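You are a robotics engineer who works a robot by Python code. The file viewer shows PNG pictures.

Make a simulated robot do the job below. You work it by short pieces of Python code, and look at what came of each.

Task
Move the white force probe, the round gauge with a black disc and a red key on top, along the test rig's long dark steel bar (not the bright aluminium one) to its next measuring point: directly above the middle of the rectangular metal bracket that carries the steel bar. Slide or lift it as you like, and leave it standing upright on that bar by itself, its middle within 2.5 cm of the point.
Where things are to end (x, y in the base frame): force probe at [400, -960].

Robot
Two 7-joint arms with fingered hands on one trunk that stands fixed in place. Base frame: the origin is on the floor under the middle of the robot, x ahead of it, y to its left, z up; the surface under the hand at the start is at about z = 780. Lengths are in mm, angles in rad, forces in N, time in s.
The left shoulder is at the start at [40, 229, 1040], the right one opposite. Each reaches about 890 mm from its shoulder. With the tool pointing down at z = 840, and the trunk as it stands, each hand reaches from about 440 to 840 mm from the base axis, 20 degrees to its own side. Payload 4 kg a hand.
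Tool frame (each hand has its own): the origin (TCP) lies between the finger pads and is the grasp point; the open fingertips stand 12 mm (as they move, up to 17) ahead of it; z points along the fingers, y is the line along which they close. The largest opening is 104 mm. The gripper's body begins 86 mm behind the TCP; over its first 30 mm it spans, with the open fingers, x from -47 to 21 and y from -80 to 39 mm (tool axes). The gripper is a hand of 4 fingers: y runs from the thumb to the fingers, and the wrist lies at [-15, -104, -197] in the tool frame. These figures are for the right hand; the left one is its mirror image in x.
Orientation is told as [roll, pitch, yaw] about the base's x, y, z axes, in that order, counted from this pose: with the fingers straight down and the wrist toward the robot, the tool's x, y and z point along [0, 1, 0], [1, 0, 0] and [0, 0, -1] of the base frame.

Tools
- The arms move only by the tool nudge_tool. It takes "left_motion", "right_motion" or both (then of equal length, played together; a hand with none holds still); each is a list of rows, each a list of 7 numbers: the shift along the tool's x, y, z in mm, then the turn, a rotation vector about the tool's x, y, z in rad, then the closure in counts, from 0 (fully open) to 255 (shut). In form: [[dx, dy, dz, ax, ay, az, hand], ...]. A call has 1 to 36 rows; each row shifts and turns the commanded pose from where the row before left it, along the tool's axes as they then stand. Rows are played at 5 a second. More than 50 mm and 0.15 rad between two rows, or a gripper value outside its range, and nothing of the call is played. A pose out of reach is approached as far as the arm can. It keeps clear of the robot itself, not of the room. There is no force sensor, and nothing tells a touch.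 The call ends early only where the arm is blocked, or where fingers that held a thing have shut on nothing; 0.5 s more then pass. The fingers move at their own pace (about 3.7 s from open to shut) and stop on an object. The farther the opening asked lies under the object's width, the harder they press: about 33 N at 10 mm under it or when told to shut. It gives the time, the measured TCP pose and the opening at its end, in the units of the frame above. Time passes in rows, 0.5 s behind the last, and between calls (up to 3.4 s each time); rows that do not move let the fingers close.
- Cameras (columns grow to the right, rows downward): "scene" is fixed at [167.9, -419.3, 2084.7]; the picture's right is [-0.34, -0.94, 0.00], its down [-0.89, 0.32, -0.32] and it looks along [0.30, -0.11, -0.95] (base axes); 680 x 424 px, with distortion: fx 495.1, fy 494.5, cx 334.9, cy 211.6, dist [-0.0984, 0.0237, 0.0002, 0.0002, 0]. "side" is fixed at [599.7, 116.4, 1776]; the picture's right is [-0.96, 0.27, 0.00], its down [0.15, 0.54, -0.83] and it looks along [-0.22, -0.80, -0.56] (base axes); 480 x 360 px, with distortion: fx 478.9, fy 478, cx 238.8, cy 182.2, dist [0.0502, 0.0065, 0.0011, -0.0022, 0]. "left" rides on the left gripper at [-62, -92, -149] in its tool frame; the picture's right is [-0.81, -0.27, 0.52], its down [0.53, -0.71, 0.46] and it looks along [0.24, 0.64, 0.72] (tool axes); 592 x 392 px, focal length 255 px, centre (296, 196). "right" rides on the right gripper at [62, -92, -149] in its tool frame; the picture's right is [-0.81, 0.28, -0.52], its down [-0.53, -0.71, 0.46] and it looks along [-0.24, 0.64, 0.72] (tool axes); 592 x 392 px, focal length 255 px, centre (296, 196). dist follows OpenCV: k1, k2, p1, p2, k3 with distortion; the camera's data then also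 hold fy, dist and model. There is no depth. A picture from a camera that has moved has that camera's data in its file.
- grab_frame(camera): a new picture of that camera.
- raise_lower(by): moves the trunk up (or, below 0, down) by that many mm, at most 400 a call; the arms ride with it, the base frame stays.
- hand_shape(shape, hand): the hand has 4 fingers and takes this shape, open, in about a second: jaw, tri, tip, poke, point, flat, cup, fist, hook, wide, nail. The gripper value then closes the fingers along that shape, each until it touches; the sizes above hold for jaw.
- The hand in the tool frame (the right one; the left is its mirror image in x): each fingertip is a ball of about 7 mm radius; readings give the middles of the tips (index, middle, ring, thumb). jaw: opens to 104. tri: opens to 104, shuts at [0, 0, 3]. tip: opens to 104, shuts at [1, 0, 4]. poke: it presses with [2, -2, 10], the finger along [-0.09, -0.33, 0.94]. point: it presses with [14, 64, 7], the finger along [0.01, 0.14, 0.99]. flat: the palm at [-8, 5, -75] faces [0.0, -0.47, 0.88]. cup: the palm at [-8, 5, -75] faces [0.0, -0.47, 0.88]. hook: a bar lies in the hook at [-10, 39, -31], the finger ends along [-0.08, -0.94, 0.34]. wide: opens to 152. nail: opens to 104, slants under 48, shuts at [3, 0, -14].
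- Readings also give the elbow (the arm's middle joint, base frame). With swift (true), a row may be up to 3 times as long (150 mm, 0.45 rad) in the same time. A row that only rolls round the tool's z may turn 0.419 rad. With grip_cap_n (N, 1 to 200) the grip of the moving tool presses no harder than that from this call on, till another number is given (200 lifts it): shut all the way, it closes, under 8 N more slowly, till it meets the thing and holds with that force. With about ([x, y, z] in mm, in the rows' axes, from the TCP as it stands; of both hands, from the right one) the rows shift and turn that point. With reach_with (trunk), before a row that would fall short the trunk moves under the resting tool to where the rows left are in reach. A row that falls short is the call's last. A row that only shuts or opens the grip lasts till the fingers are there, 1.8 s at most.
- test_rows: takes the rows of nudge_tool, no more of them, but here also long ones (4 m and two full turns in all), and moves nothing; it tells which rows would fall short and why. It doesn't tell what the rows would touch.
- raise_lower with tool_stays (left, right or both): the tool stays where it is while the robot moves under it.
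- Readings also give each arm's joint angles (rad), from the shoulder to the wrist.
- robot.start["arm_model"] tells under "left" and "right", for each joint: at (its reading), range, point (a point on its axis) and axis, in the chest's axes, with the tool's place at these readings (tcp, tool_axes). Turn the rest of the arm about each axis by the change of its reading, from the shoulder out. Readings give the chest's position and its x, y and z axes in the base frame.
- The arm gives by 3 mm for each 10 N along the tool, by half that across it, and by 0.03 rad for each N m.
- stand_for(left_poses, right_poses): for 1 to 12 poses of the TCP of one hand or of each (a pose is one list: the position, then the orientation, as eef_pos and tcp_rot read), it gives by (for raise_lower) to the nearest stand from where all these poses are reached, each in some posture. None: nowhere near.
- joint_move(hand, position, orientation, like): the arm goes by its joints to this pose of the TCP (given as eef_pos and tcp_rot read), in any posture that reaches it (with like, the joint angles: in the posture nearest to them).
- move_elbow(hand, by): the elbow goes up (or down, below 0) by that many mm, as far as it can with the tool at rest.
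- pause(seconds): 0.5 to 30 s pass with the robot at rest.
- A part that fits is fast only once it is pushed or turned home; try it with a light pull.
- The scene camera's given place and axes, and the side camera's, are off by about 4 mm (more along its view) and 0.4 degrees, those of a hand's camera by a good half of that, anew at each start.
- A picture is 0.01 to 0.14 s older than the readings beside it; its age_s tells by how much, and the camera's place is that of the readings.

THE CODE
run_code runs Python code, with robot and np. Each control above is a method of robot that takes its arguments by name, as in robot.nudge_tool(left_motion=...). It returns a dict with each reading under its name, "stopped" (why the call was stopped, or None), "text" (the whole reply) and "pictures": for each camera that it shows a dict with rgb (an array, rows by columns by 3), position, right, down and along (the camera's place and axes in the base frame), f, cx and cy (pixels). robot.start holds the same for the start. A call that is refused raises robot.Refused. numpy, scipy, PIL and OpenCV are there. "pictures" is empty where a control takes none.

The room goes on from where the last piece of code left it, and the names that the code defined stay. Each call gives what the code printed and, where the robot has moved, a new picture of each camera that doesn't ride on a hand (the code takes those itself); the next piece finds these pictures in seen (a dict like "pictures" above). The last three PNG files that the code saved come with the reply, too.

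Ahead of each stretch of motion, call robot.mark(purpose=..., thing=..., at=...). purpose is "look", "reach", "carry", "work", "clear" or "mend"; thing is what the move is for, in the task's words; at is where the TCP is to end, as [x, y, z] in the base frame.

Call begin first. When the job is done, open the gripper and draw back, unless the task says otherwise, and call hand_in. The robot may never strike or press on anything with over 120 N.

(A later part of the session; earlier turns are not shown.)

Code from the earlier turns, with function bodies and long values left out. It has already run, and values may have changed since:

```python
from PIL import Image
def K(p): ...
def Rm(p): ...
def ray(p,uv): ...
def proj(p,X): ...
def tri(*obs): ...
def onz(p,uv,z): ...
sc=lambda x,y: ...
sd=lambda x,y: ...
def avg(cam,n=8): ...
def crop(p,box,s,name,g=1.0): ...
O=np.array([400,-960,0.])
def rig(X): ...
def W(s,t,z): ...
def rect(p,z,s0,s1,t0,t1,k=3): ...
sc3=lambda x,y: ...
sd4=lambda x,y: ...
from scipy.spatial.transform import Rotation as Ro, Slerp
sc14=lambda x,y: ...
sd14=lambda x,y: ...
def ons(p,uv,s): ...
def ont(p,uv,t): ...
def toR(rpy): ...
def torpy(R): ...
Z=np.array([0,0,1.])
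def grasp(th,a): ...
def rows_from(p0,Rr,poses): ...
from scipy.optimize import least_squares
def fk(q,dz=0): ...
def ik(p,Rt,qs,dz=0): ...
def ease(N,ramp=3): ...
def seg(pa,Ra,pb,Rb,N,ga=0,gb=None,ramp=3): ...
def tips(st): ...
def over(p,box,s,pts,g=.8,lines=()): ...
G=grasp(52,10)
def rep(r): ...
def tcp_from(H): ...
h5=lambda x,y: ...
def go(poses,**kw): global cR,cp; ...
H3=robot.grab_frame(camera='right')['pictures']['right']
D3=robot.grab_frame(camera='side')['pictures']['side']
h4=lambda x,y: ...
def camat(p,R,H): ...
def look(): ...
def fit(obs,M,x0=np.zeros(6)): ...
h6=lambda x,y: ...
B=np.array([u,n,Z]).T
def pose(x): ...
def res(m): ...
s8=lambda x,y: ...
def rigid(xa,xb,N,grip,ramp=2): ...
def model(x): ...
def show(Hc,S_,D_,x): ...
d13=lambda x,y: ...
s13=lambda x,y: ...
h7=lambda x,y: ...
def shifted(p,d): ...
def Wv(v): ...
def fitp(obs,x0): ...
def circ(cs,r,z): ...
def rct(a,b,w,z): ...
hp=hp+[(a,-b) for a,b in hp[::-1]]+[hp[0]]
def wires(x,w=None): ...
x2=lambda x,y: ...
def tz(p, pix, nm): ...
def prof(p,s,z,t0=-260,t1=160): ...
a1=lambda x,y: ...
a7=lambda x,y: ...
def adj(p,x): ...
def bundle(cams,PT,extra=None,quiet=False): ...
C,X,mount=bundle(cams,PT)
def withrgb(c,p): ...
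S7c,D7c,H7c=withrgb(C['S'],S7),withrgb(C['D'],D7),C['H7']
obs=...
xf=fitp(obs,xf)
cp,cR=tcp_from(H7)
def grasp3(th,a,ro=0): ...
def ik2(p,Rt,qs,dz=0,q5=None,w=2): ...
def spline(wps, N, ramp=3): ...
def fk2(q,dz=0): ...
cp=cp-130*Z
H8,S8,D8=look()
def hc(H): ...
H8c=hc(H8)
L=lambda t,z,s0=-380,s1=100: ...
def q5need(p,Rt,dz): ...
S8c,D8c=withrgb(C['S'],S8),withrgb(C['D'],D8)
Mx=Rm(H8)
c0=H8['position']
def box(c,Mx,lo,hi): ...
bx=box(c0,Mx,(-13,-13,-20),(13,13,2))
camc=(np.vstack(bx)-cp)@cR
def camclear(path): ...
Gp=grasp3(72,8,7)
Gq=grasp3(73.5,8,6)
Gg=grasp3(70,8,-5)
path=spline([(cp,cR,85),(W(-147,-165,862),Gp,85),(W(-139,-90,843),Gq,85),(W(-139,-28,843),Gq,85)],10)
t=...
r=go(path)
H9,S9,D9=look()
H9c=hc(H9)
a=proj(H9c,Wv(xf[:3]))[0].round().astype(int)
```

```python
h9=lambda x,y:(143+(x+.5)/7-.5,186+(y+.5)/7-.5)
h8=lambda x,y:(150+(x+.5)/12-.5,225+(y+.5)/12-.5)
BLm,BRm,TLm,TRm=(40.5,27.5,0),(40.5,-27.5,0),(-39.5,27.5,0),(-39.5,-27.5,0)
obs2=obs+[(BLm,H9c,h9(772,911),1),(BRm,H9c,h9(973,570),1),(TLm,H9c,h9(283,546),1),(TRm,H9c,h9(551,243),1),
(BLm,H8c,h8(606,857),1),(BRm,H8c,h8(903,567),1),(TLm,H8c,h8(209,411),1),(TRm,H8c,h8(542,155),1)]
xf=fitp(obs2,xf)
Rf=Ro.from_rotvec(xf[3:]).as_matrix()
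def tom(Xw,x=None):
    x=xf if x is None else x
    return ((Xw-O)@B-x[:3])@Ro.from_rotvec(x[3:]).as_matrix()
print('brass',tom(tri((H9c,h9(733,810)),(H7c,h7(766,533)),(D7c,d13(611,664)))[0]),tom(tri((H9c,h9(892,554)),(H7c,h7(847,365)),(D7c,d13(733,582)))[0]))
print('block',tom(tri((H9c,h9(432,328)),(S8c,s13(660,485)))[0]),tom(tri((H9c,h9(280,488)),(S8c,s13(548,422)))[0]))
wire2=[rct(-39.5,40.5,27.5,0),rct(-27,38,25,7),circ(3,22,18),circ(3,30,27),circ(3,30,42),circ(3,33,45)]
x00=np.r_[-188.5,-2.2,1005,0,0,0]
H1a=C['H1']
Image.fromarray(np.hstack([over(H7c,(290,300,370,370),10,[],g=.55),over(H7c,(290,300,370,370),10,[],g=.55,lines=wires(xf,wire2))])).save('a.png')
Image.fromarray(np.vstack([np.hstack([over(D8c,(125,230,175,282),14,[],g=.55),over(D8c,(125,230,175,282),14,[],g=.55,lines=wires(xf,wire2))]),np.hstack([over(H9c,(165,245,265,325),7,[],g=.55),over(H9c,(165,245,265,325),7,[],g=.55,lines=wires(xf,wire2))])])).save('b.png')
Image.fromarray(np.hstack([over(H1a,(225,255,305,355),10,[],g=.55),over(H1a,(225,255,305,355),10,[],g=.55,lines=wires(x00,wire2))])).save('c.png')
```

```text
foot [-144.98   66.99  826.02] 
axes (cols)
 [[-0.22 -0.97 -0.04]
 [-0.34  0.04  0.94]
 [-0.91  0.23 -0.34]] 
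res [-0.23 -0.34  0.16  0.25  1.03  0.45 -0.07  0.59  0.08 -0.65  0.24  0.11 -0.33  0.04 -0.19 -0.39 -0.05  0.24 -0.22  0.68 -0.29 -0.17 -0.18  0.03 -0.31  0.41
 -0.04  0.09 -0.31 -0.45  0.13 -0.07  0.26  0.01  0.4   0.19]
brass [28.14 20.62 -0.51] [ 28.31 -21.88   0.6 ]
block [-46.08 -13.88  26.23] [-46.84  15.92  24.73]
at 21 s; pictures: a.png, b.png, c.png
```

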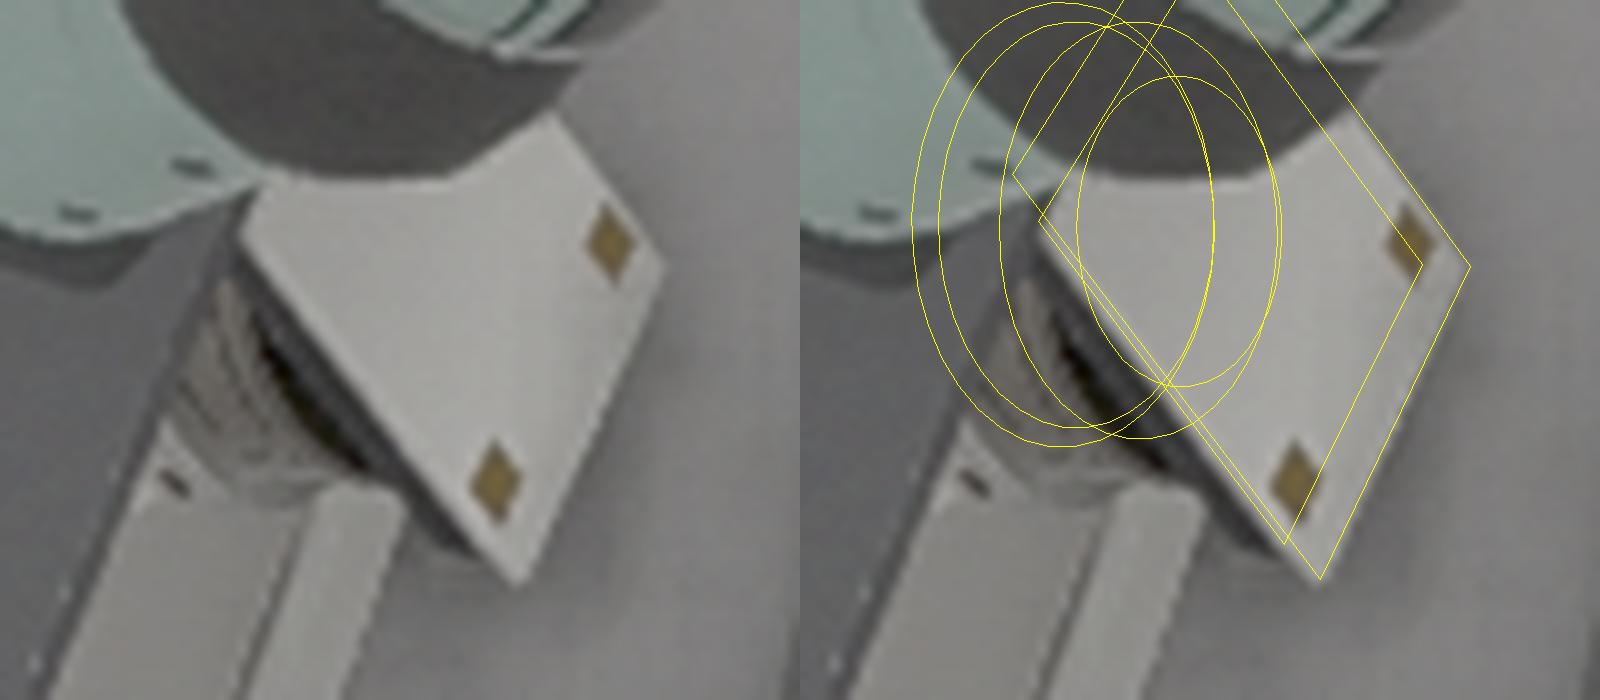

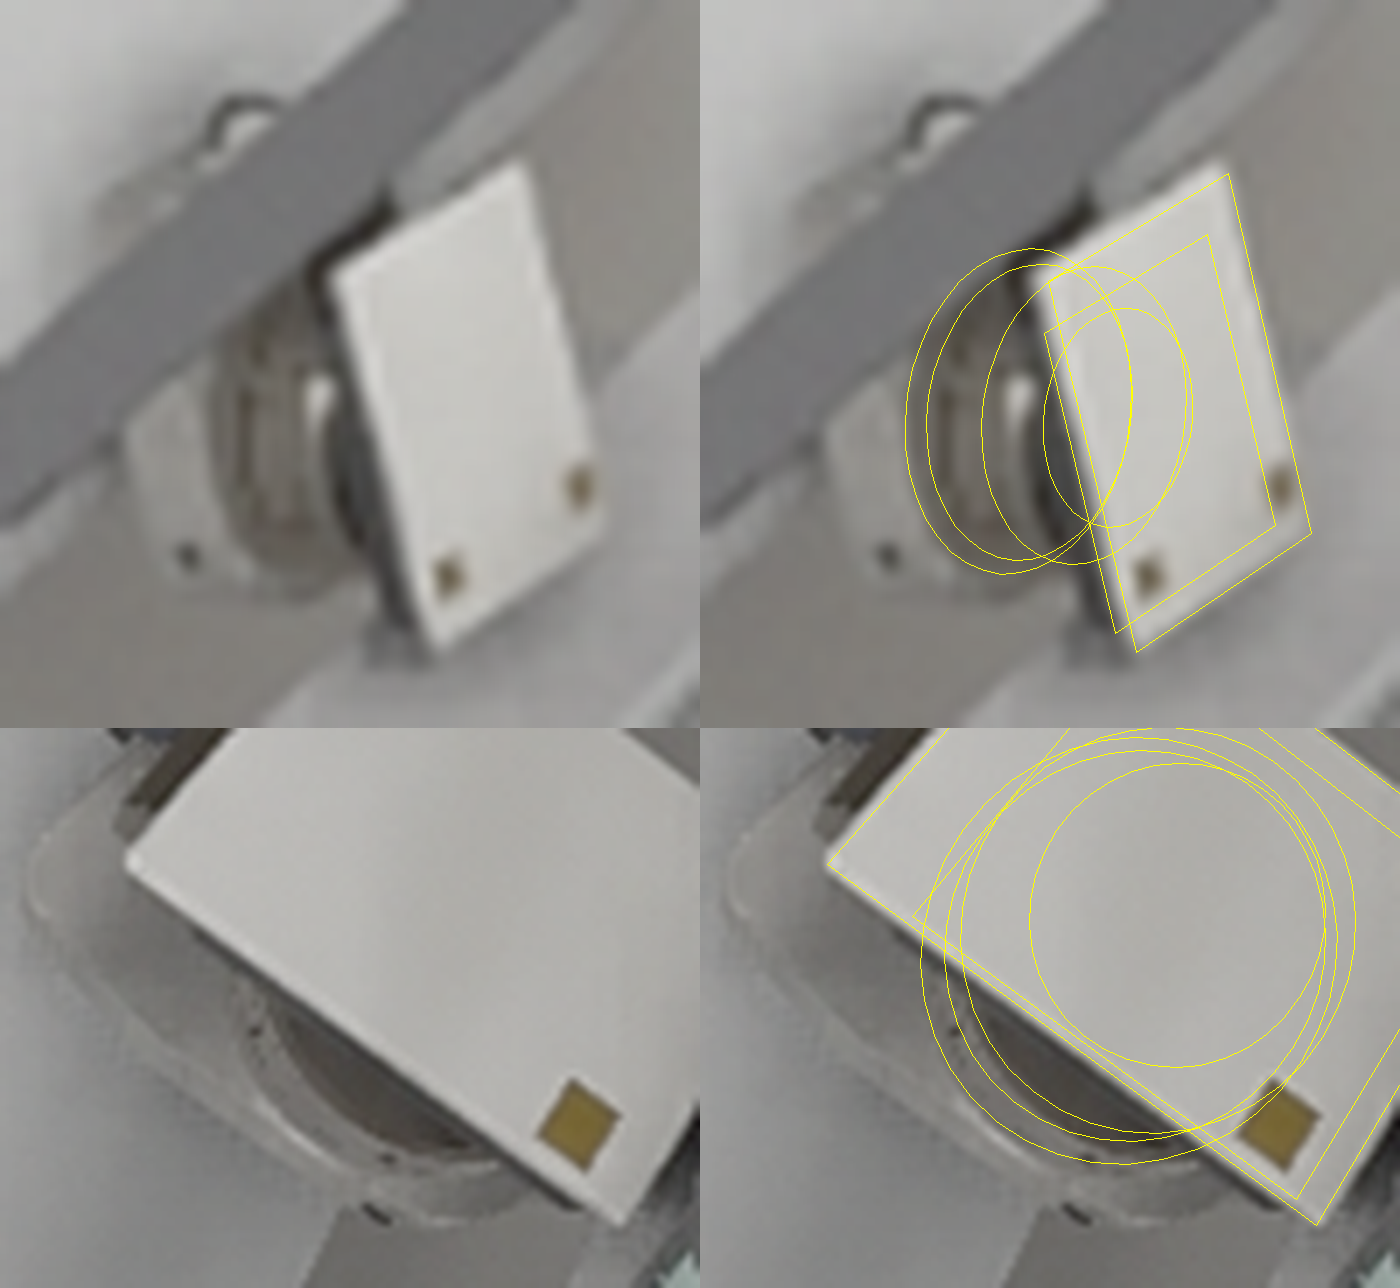

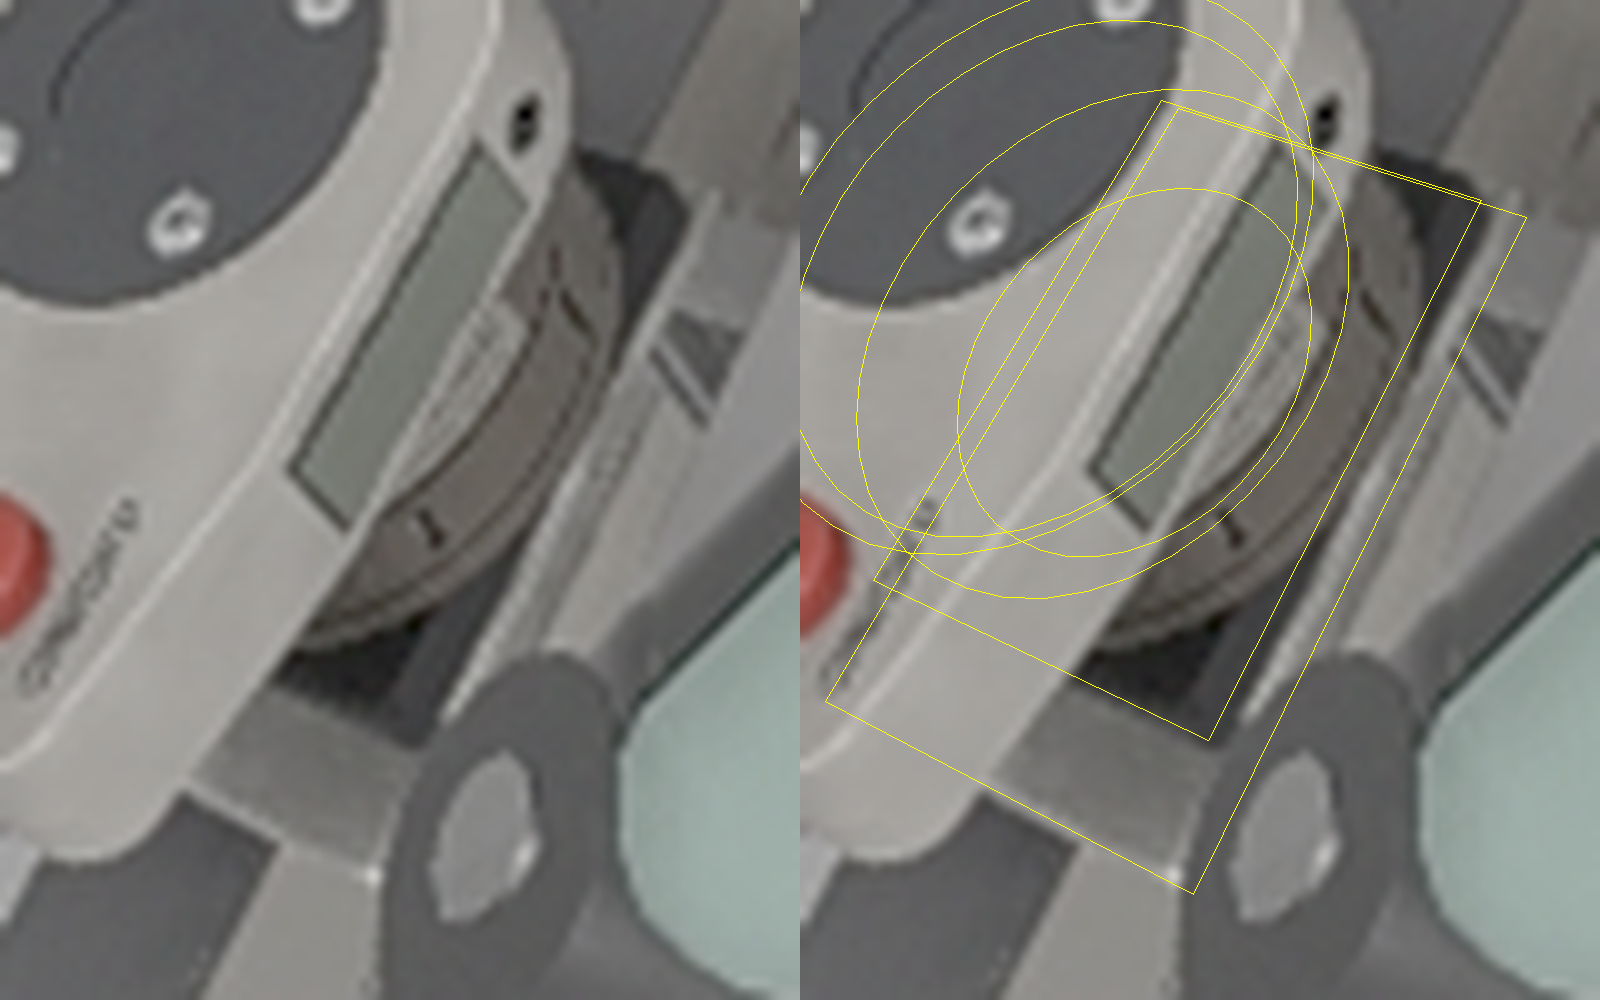

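```python
wire2=[rct(-39.5,40.5,27.5,0),rct(-27,38,25,11),circ(8,31.5,22),circ(8,31.5,48),np.c_[hp,np.full(len(hp),68.5)]]
Image.fromarray(np.hstack([over(H7c,(290,300,370,370),10,[],g=.55,lines=wires(xf,wire2)),over(H9c,(170,235,270,335),7,[],g=.55,lines=wires(xf,wire2)),over(H1a,(245,255,305,355),7,[],g=.55,lines=wires(x00,wire2))])).save('a.png')
Tc=np.array([[6,37,6],[-11,38,5.5],[-28,31,2],[0,-38.3,5]])
for th,a,ro in [(66,12,-5),(66,16,-5),(68,12,-8),(64,14,-3)]:
    Gg=grasp3(th,a,ro)
    tcpz=lambda zp:Wv(xf[:3]+Rf@[8,0,zp])+4.5*Gg[:,0]-5*Gg[:,2]
    zs=[26,30,32,34,36,38,40,42,44,46]
    ps=[(W(-139,0,846),grasp3(72,9,4),85),(W(-139,30,845),grasp3(68,11,-2),85),(tcpz(0),Gg,85)]+[(tcpz(z),Gg,85) for z in zs]
    t=robot.test_rows(right_motion=rows_from(cp,cR,ps))['text'];print(th,a,ro,t[:130])
    for zp in (30,34,38):
        p=tcpz(zp);print('  ',zp,rig(p),'thumb',tom(p+Gg@Tc[3]),'index',tom(p+Gg@Tc[0]),'rail',[((W(s,10,800)-p)@Gg).round().tolist() for s in (-150,-125,-100)])
```

```text
66 12 -5 right hand would fall short: row 12 (row 12: the arm is stretched; short by 4.0 mm and 0.0 rad; no clear posture reaches the last 
   30 [-147.9   89.7  814.7] thumb [18.06 36.77 24.15] index [-15.29 -29.7   37.48] rail [[-43.0, -23.0, -65.0], [-47.0, 2.0, -70.0], [-52.0, 26.0, -74.0]]
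   34 [-148.    93.5  813.4] thumb [18.06 36.77 28.15] index [-15.29 -29.7   41.48] rail [[-43.0, -23.0, -69.0], [-48.0, 1.0, -74.0], [-52.0, 25.0, -78.0]]
   38 [-148.2   97.3  812. ] thumb [18.06 36.77 32.15] index [-15.29 -29.7   45.48] rail [[-44.0, -24.0, -73.0], [-48.0, 0.0, -77.0], [-52.0, 25.0, -82.0]]
66 16 -5 right hand would fall short: row 12 (row 12: the arm is stretched; short by 4.0 mm and 0.0 rad; no clear posture reaches the last 
   30 [-147.7   89.8  814.7] thumb [18.8  36.07 21.66] index [-15.84 -28.59  39.71] rail [[-42.0, -28.0, -63.0], [-47.0, -4.0, -70.0], [-52.0, 19.0, -76.0]]
   34 [-147.8   93.5  813.4] thumb [18.8  36.07 25.66] index [-15.84 -28.59  43.71] rail [[-42.0, -29.0, -67.0], [-47.0, -5.0, -74.0], [-52.0, 18.0, -80.0]]
   38 [-148.    97.3  812. ] thumb [18.8  36.07 29.66] index [-15.84 -28.59  47.71] rail [[-42.0, -30.0, -71.0], [-47.0, -6.0, -78.0], [-52.0, 18.0, -84.0]]
68 12 -8 right hand would fall short: row 12 (row 12: the arm is stretched; short by 4.0 mm and 0.0 rad; no clear posture reaches the last 
   30 [-148.    89.5  814.6] thumb [19.98 36.17 24.03] index [-16.92 -28.47  36.96] rail [[-40.0, -24.0, -66.0], [-45.0, -0.0, -71.0], [-50.0, 24.0, -76.0]]
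   34 [-148.2   93.2  813.3] thumb [19.98 36.17 28.03] index [-16.92 -28.47  40.96] rail [[-40.0, -25.0, -70.0], [-45.0, -1.0, -75.0], [-50.0, 23.0, -80.0]]
   38 [-148.4   97.   811.9] thumb [19.98 36.17 32.03] index [-16.92 -28.47  44.96] rail [[-40.0, -25.0, -74.0], [-45.0, -1.0, -79.0], [-50.0, 22.0, -84.0]]
64 14 -3 right hand would fall short: row 11, 13 (row 11: the arm is stretched; short by 4.0 mm and 0.0 rad; no clear posture reaches the l
   30 [-147.7   90.   814.8] thumb [17.16 36.82 23.09] index [-14.42 -29.93  39.03] rail [[-46.0, -24.0, -63.0], [-50.0, 0.0, -68.0], [-54.0, 24.0, -74.0]]
   34 [-147.8   93.8  813.5] thumb [17.16 36.82 27.09] index [-14.42 -29.93  43.03] rail [[-46.0, -25.0, -67.0], [-50.0, -1.0, -72.0], [-54.0, 23.0, -78.0]]
   38 [-148.    97.5  812.1] thumb [17.16 36.82 31.09] index [-14.42 -29.93  47.03] rail [[-47.0, -26.0, -71.0], [-51.0, -2.0, -76.0], [-54.0, 23.0, -81.0]]
at 21 s; pictures: scene, side, a.png
```

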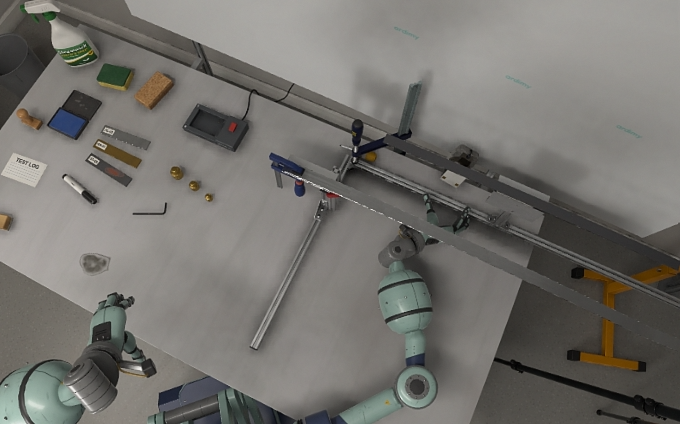

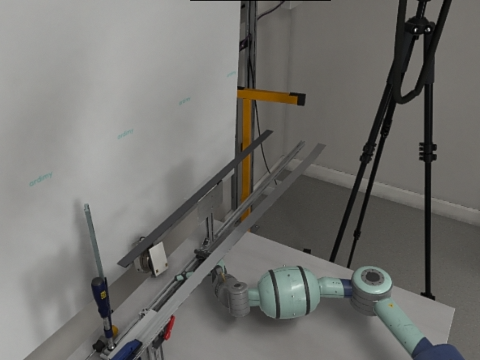

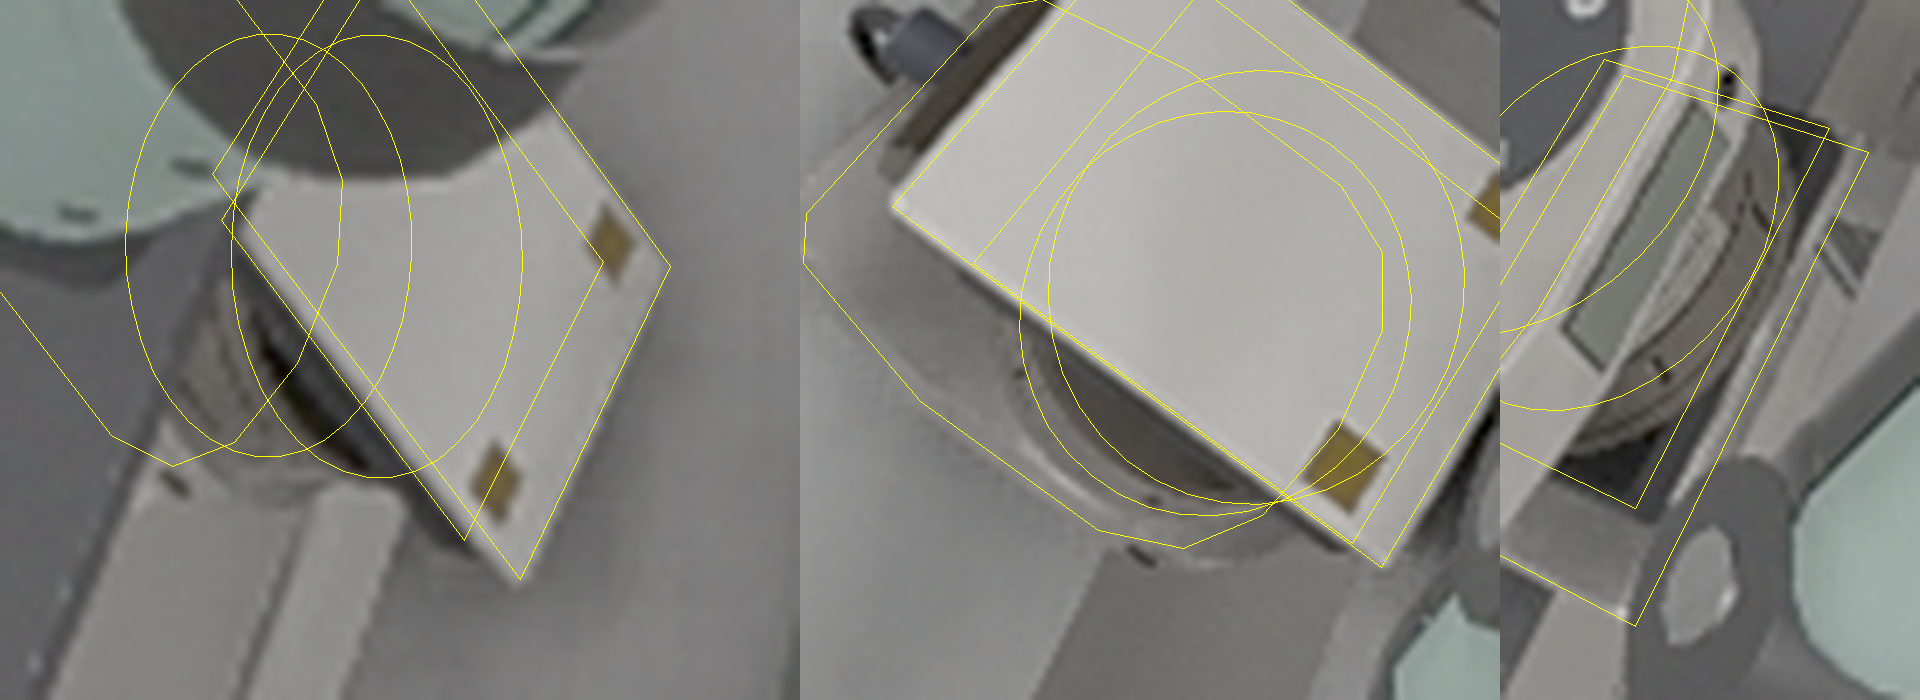

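```python
Gg=grasp3(65,8.5,-4)
tcpz=lambda zp:Wv(xf[:3]+Rf@[8,0,zp])+4.5*Gg[:,0]-5*Gg[:,2]
g2=tcpz(32.5);print(rig(g2),tom(g2+Gg@Tc[3]),tom(g2+Gg@Tc[0]),[((W(s,10,800)-g2)@Gg).round().tolist() for s in (-150,-125,-100)])
path=spline([(cp,cR,85),(W(-139,-2,846),grasp3(73,8,4),85),(W(-140,28,844),grasp3(69,8.5,-2),85),(g2-40*Gg[:,2]+2*Z,Gg,85),(g2,Gg,85)],11)
print(camclear(path),[round((p+R@[-28,58,1])[2]-7) for p,R,_ in path],[rig(p+R@[-28,58,1])[1] for p,R,_ in path])
print(robot.test_rows(right_motion=rows_from(cp,cR,path+[(tcpz(z),Gg,85) for z in (35,37,39,41,43)]))['text'][:150])
robot.mark(purpose='mend',thing='force probe',at=g2.round().tolist())
r=go(path)
H10,S10,D10=look();H10c=hc(H10)
wire2=[rct(-39.5,40.5,27.5,0),circ(8,33,20),circ(8,33,48)]
def three(Hc,S_,D_,x,T=None,hs=5):
    T=tips(r) if T is None else T
    Xc=Wv(x[:3]+Ro.from_rotvec(x[3:]).as_matrix()@[0,0,30]);Ls=wires(x,wire2)
    Image.fromarray(over(Hc,(180,130,400,350),hs,T,g=.6,lines=Ls)).save('a.png')
    for p,k,nm in [(S_,'S','b.png'),(D_,'D','c.png')]:
        p=withrgb(C[k],p);a=proj(p,Xc)[0].round().astype(int);print(k,'origin',a-45)
        Image.fromarray(over(p,(a[0]-45,a[1]-45,a[0]+45,a[1]+45),11,T,g=.6,lines=Ls[:1])).save(nm)
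three(H10c,S10,D10,xf)
```

```text
[-148.1   92.2  813.9] [16.72 37.4  28.93] [-14.18 -30.92  38.18] [[-46.0, -17.0, -68.0], [-49.0, 7.0, -71.0], [-52.0, 32.0, -74.0]]
[12, 11, 11, 12] [804, 806, 808, 811, 812, 810, 804, 798, 791, 787, 785] [np.float64(-25.2), np.float64(-16.3), np.float64(-2.4), np.float64(12.5), np.float64(27.3), np.float64(41.5), np.float64(55.4), np.float64(69.2), np.float64(81.4), np.float64(88.9), np.float64(92.0)]
right hand would fall short: row 14 (row 14: the arm is stretched; short by 4.0 mm and 0.0 rad; no clear posture reaches the last pose from here; with
tcp [-149.3   92.1  813.3] cmd [-148.1   92.2  813.9] roterr [-0.15 -0.14  0.26] w 98.4 None
[array([-94.1, 107.7, 821.3]), array([-91.6, 101.8, 805.6]), array([-88.4,  92.1, 791.4]), array([-206. ,   83.8,  808.5])]
[1.447, 1.086, -1.401, 0.48, -2.801, 0.742, -0.614] [[6.2, 57.5, 3.0], [-10.7, 57.9, 4.0], [-27.9, 58.4, 0.8], [-0.1, -57.4, 2.4]] [12.3, -0.5, 909.4] 23.5
tcp by cam [-149.9   93.5  811.6]
S origin [413 123]
D origin [106 213]
at 23 s; pictures: scene, side, a.png, b.png, c.png
```

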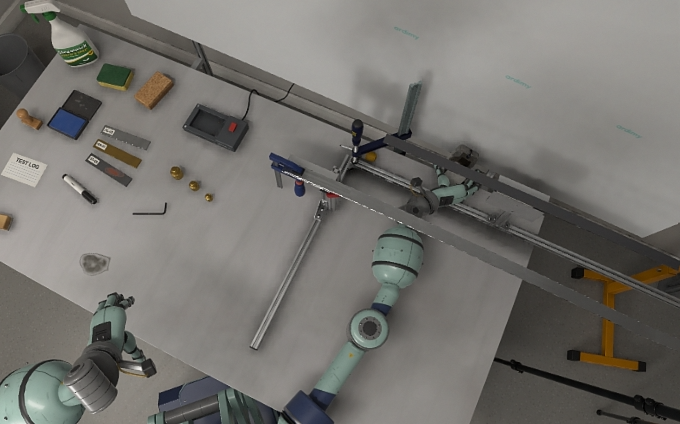

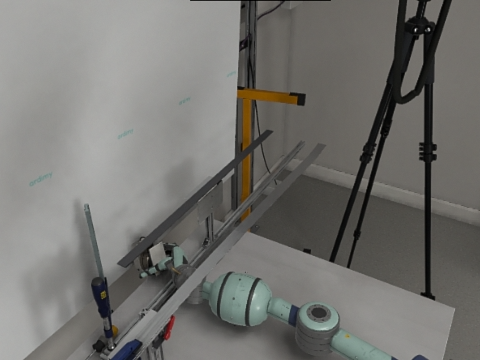

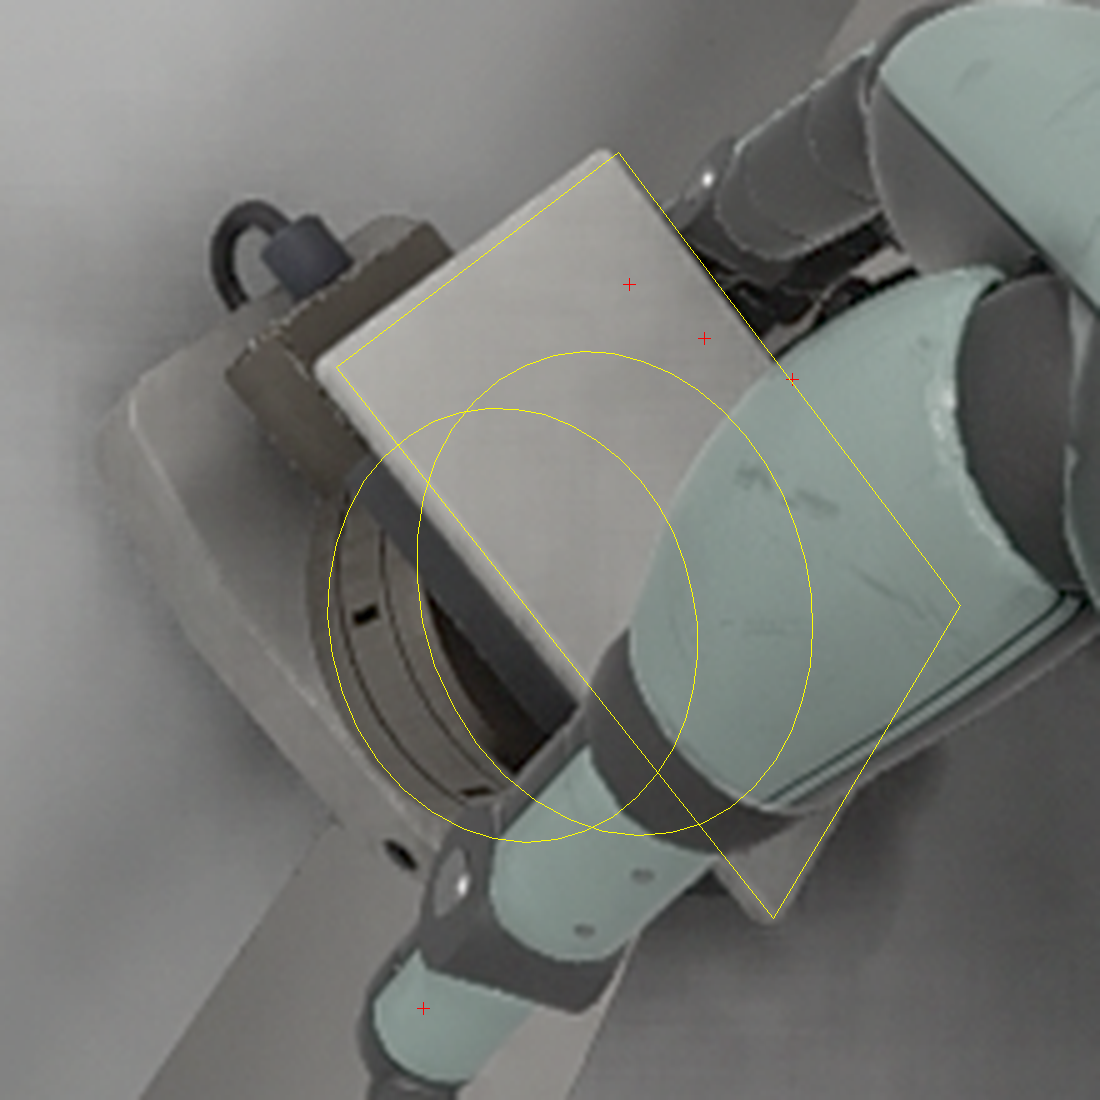

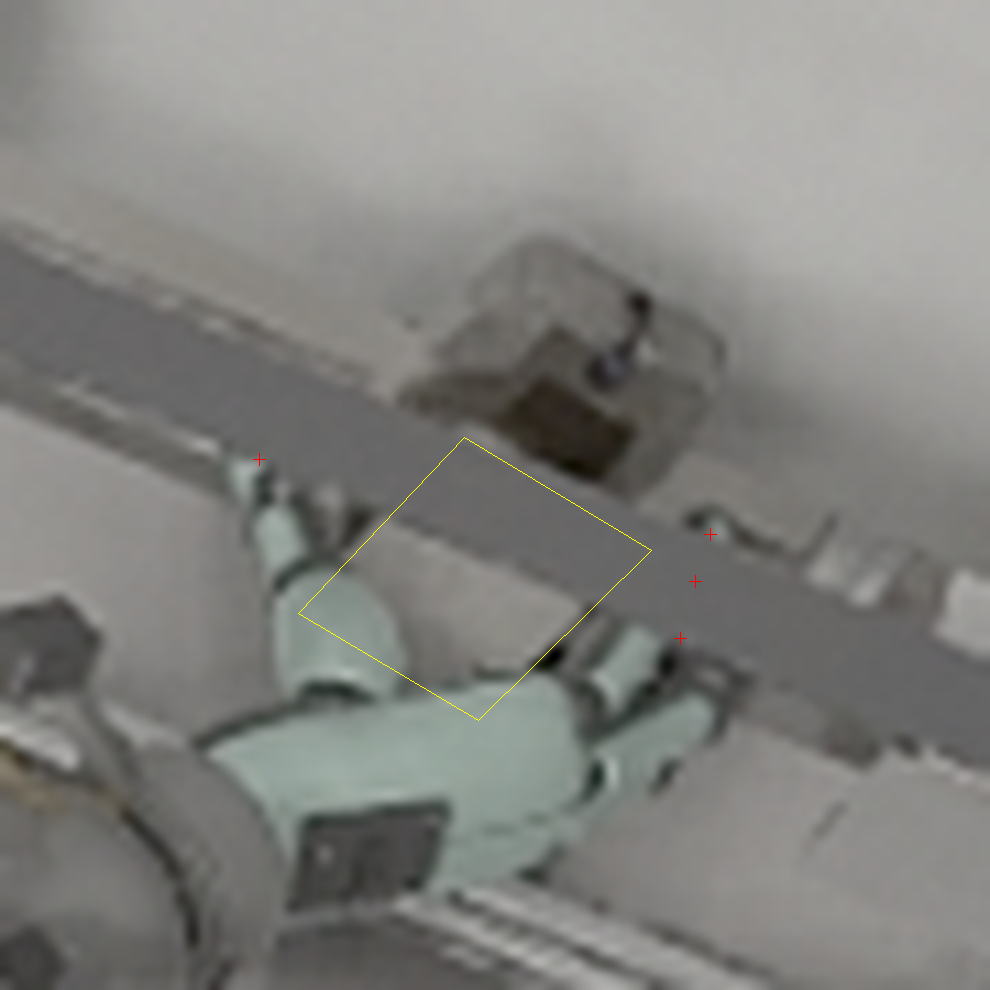

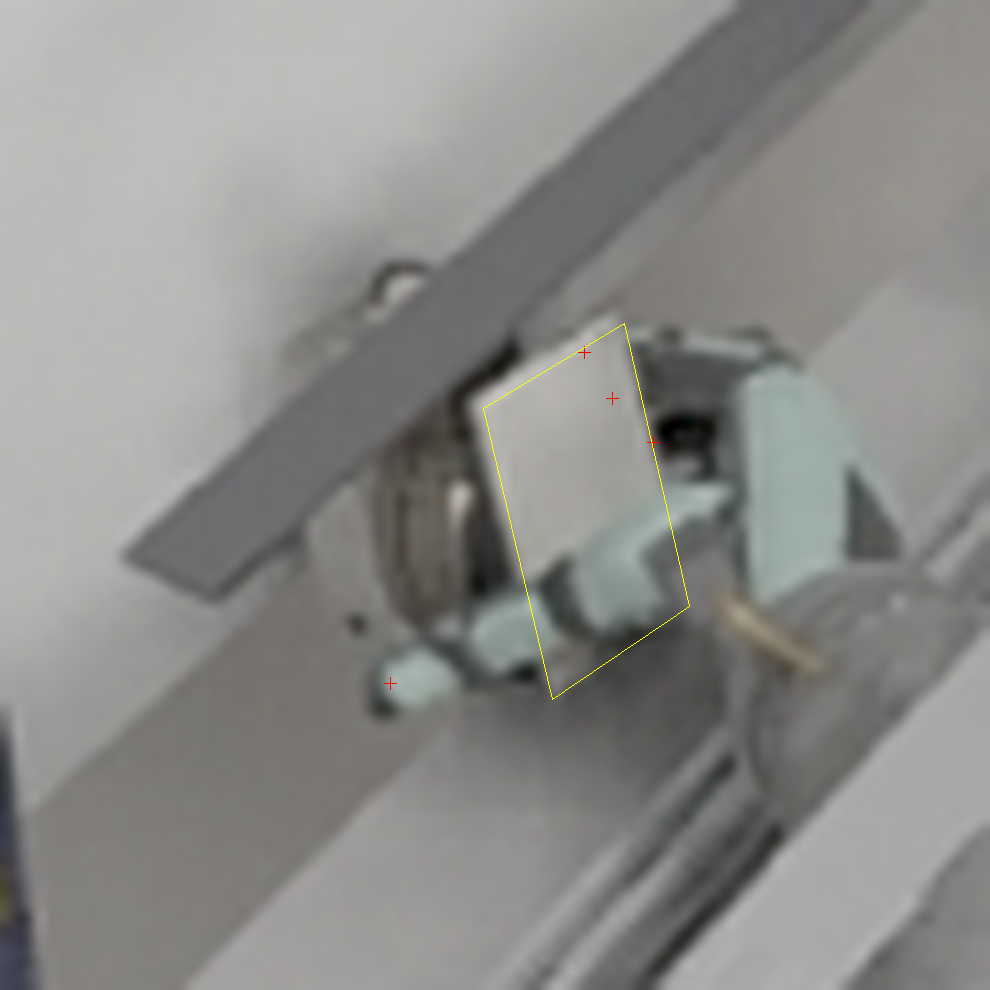

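```python
GR=200
r=go([(cp,cR,GR),(cp,cR,GR),(cp,cR,GR)],grip_cap_n=35)
H11,S11,D11=look();H11c=hc(camat(cp,cR,H11))
three(H11c,S11,D11,xf)
print([tom(cp+cR@np.array(t)).round(1) for t in r['right_fingertips']])
```

```text
tcp [-146.2   91.8  813.7] cmd [-148.1   92.2  813.9] roterr [-0.15 -0.14  0.14] w 71.1 None
[array([-112.1,  104.4,  819.5]), array([-110.8,   96.9,  804.7]), array([-111.8,   87.6,  790.5]), array([-186.7,   88.4,  809.2])]
[1.449, 1.084, -1.401, 0.476, -2.801, 0.742, -0.613] [[5.8, 36.1, 4.3], [-10.8, 35.1, 3.6], [-27.2, 31.6, 1.3], [-0.1, -40.6, 4.4]] [12.3, -0.6, 909.4] 25.4
tcp by cam [-148.2   93.5  809.6]
S origin [413 123]
D origin [106 213]
[array([-13.9, -30.3,  36.4]), array([  1.9, -35.1,  34.2]), array([ 18.1, -37.7,  30.2]), array([17.5, 39.5, 28.1])]
at 25 s; pictures: scene, side, a.png, b.png, c.png
```

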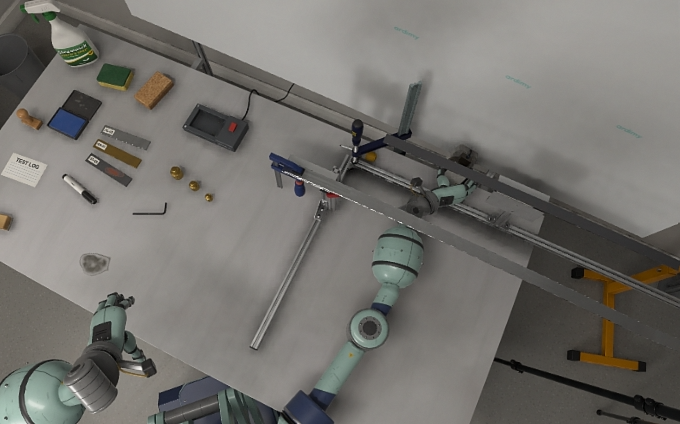

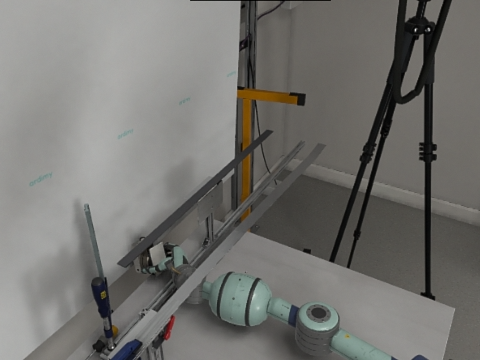

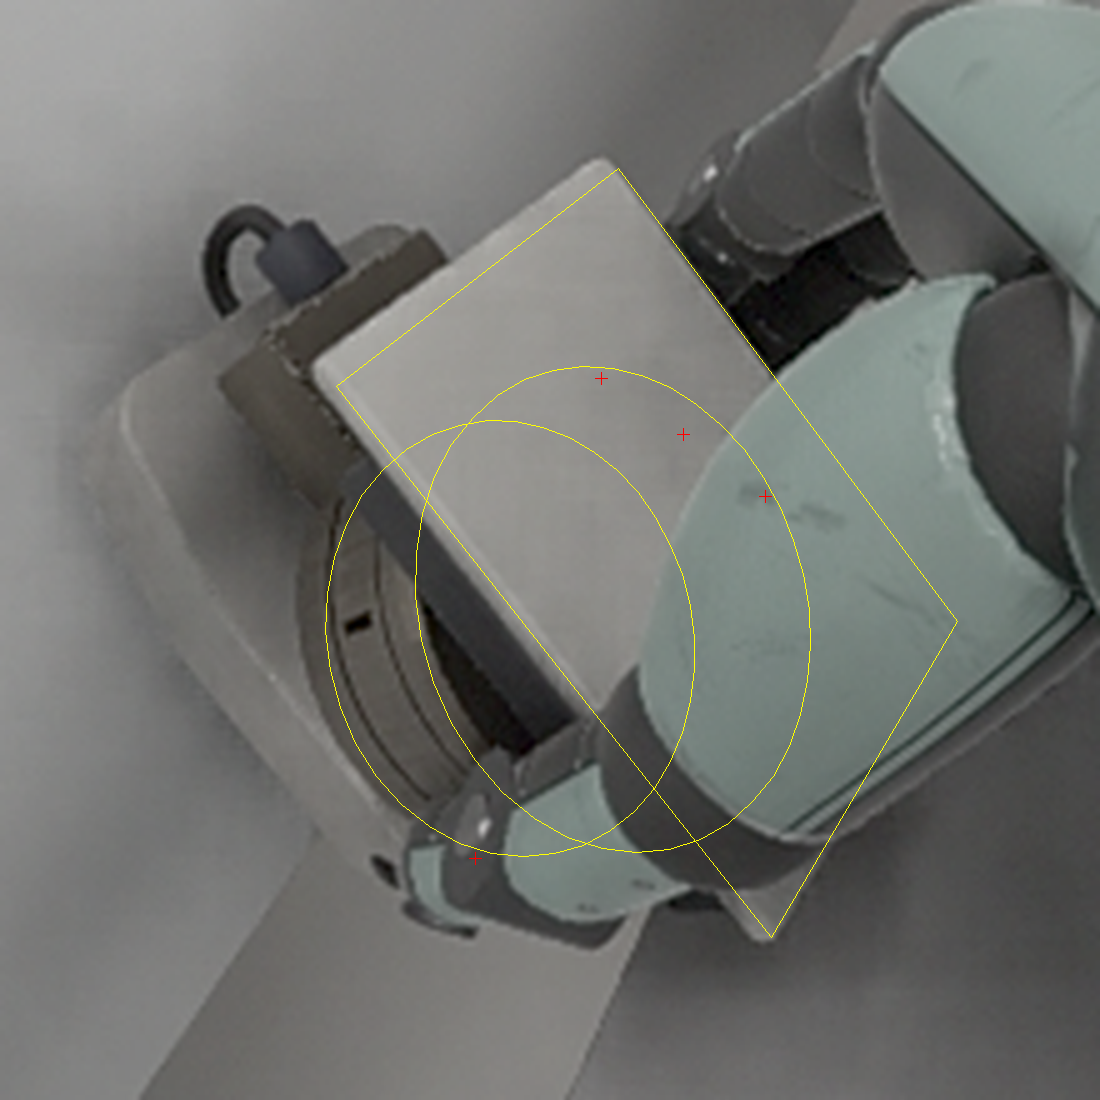

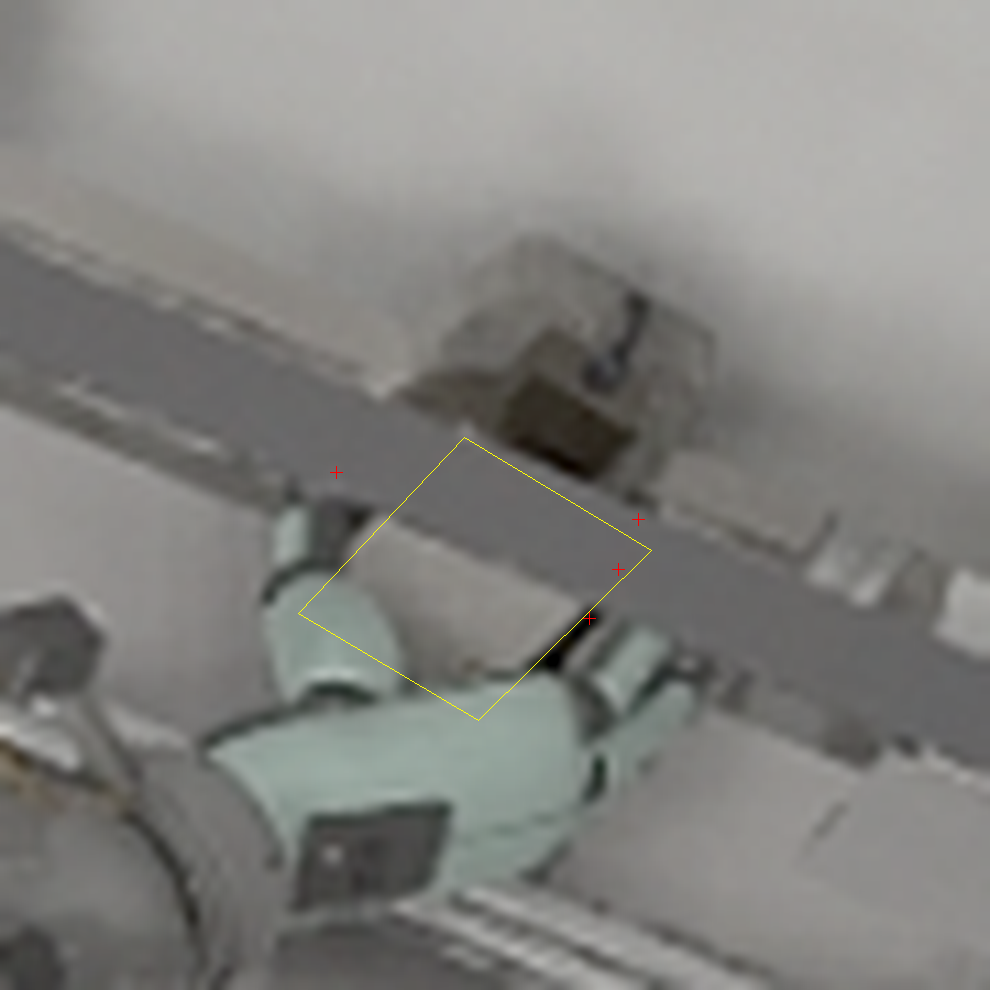

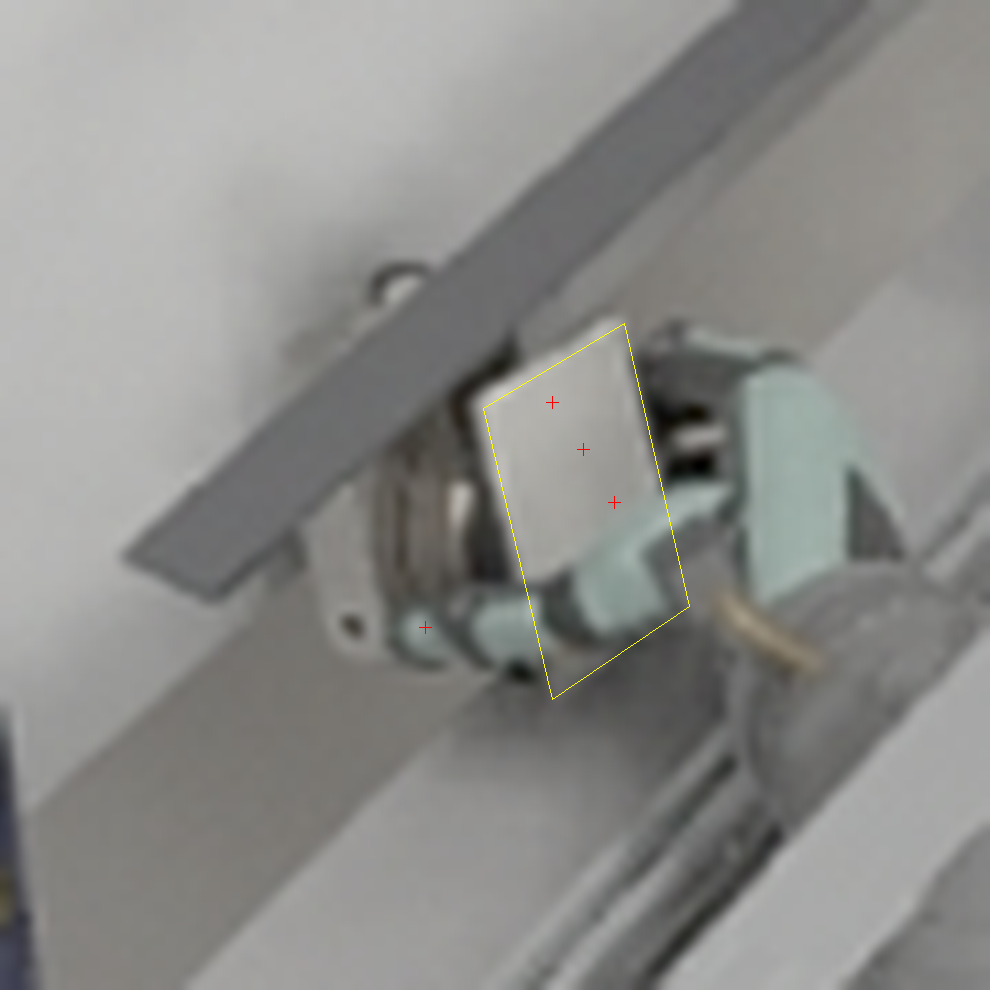

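```python
p1=cp-34*cR[:,2]+8*Z
r=go(seg(cp,cR,p1,cR,5,GR,ramp=2))
H12,S12,D12=look();H12c=hc(camat(cp,cR,H12))
xn=xf.copy();xn[:3]+=(p1-g2)@B
three(H12c,S12,D12,xn)
```

```text
tcp [-144.2   60.4  835.6] cmd [-143.5   61.7  836.3] roterr [-0.15 -0.14  0.26] w 69.0 None
[array([-111.7,   73.1,  842.3]), array([-110. ,   64.7,  827.1]), array([-109.8,   56.3,  812.4]), array([-185.1,   57.1,  831.3])]
[1.501, 1.286, -1.478, 0.874, -2.794, 0.935, -0.55] [[6.9, 34.7, 4.1], [-10.5, 33.9, 2.7], [-27.2, 31.6, 1.3], [0.2, -41.0, 4.5]] [12.6, -0.8, 909.4] 27.5
tcp by cam [-144.7   61.9  833.1]
S origin [412 130]
D origin [115 210]
at 28 s; pictures: scene, side, a.png, b.png, c.png
```

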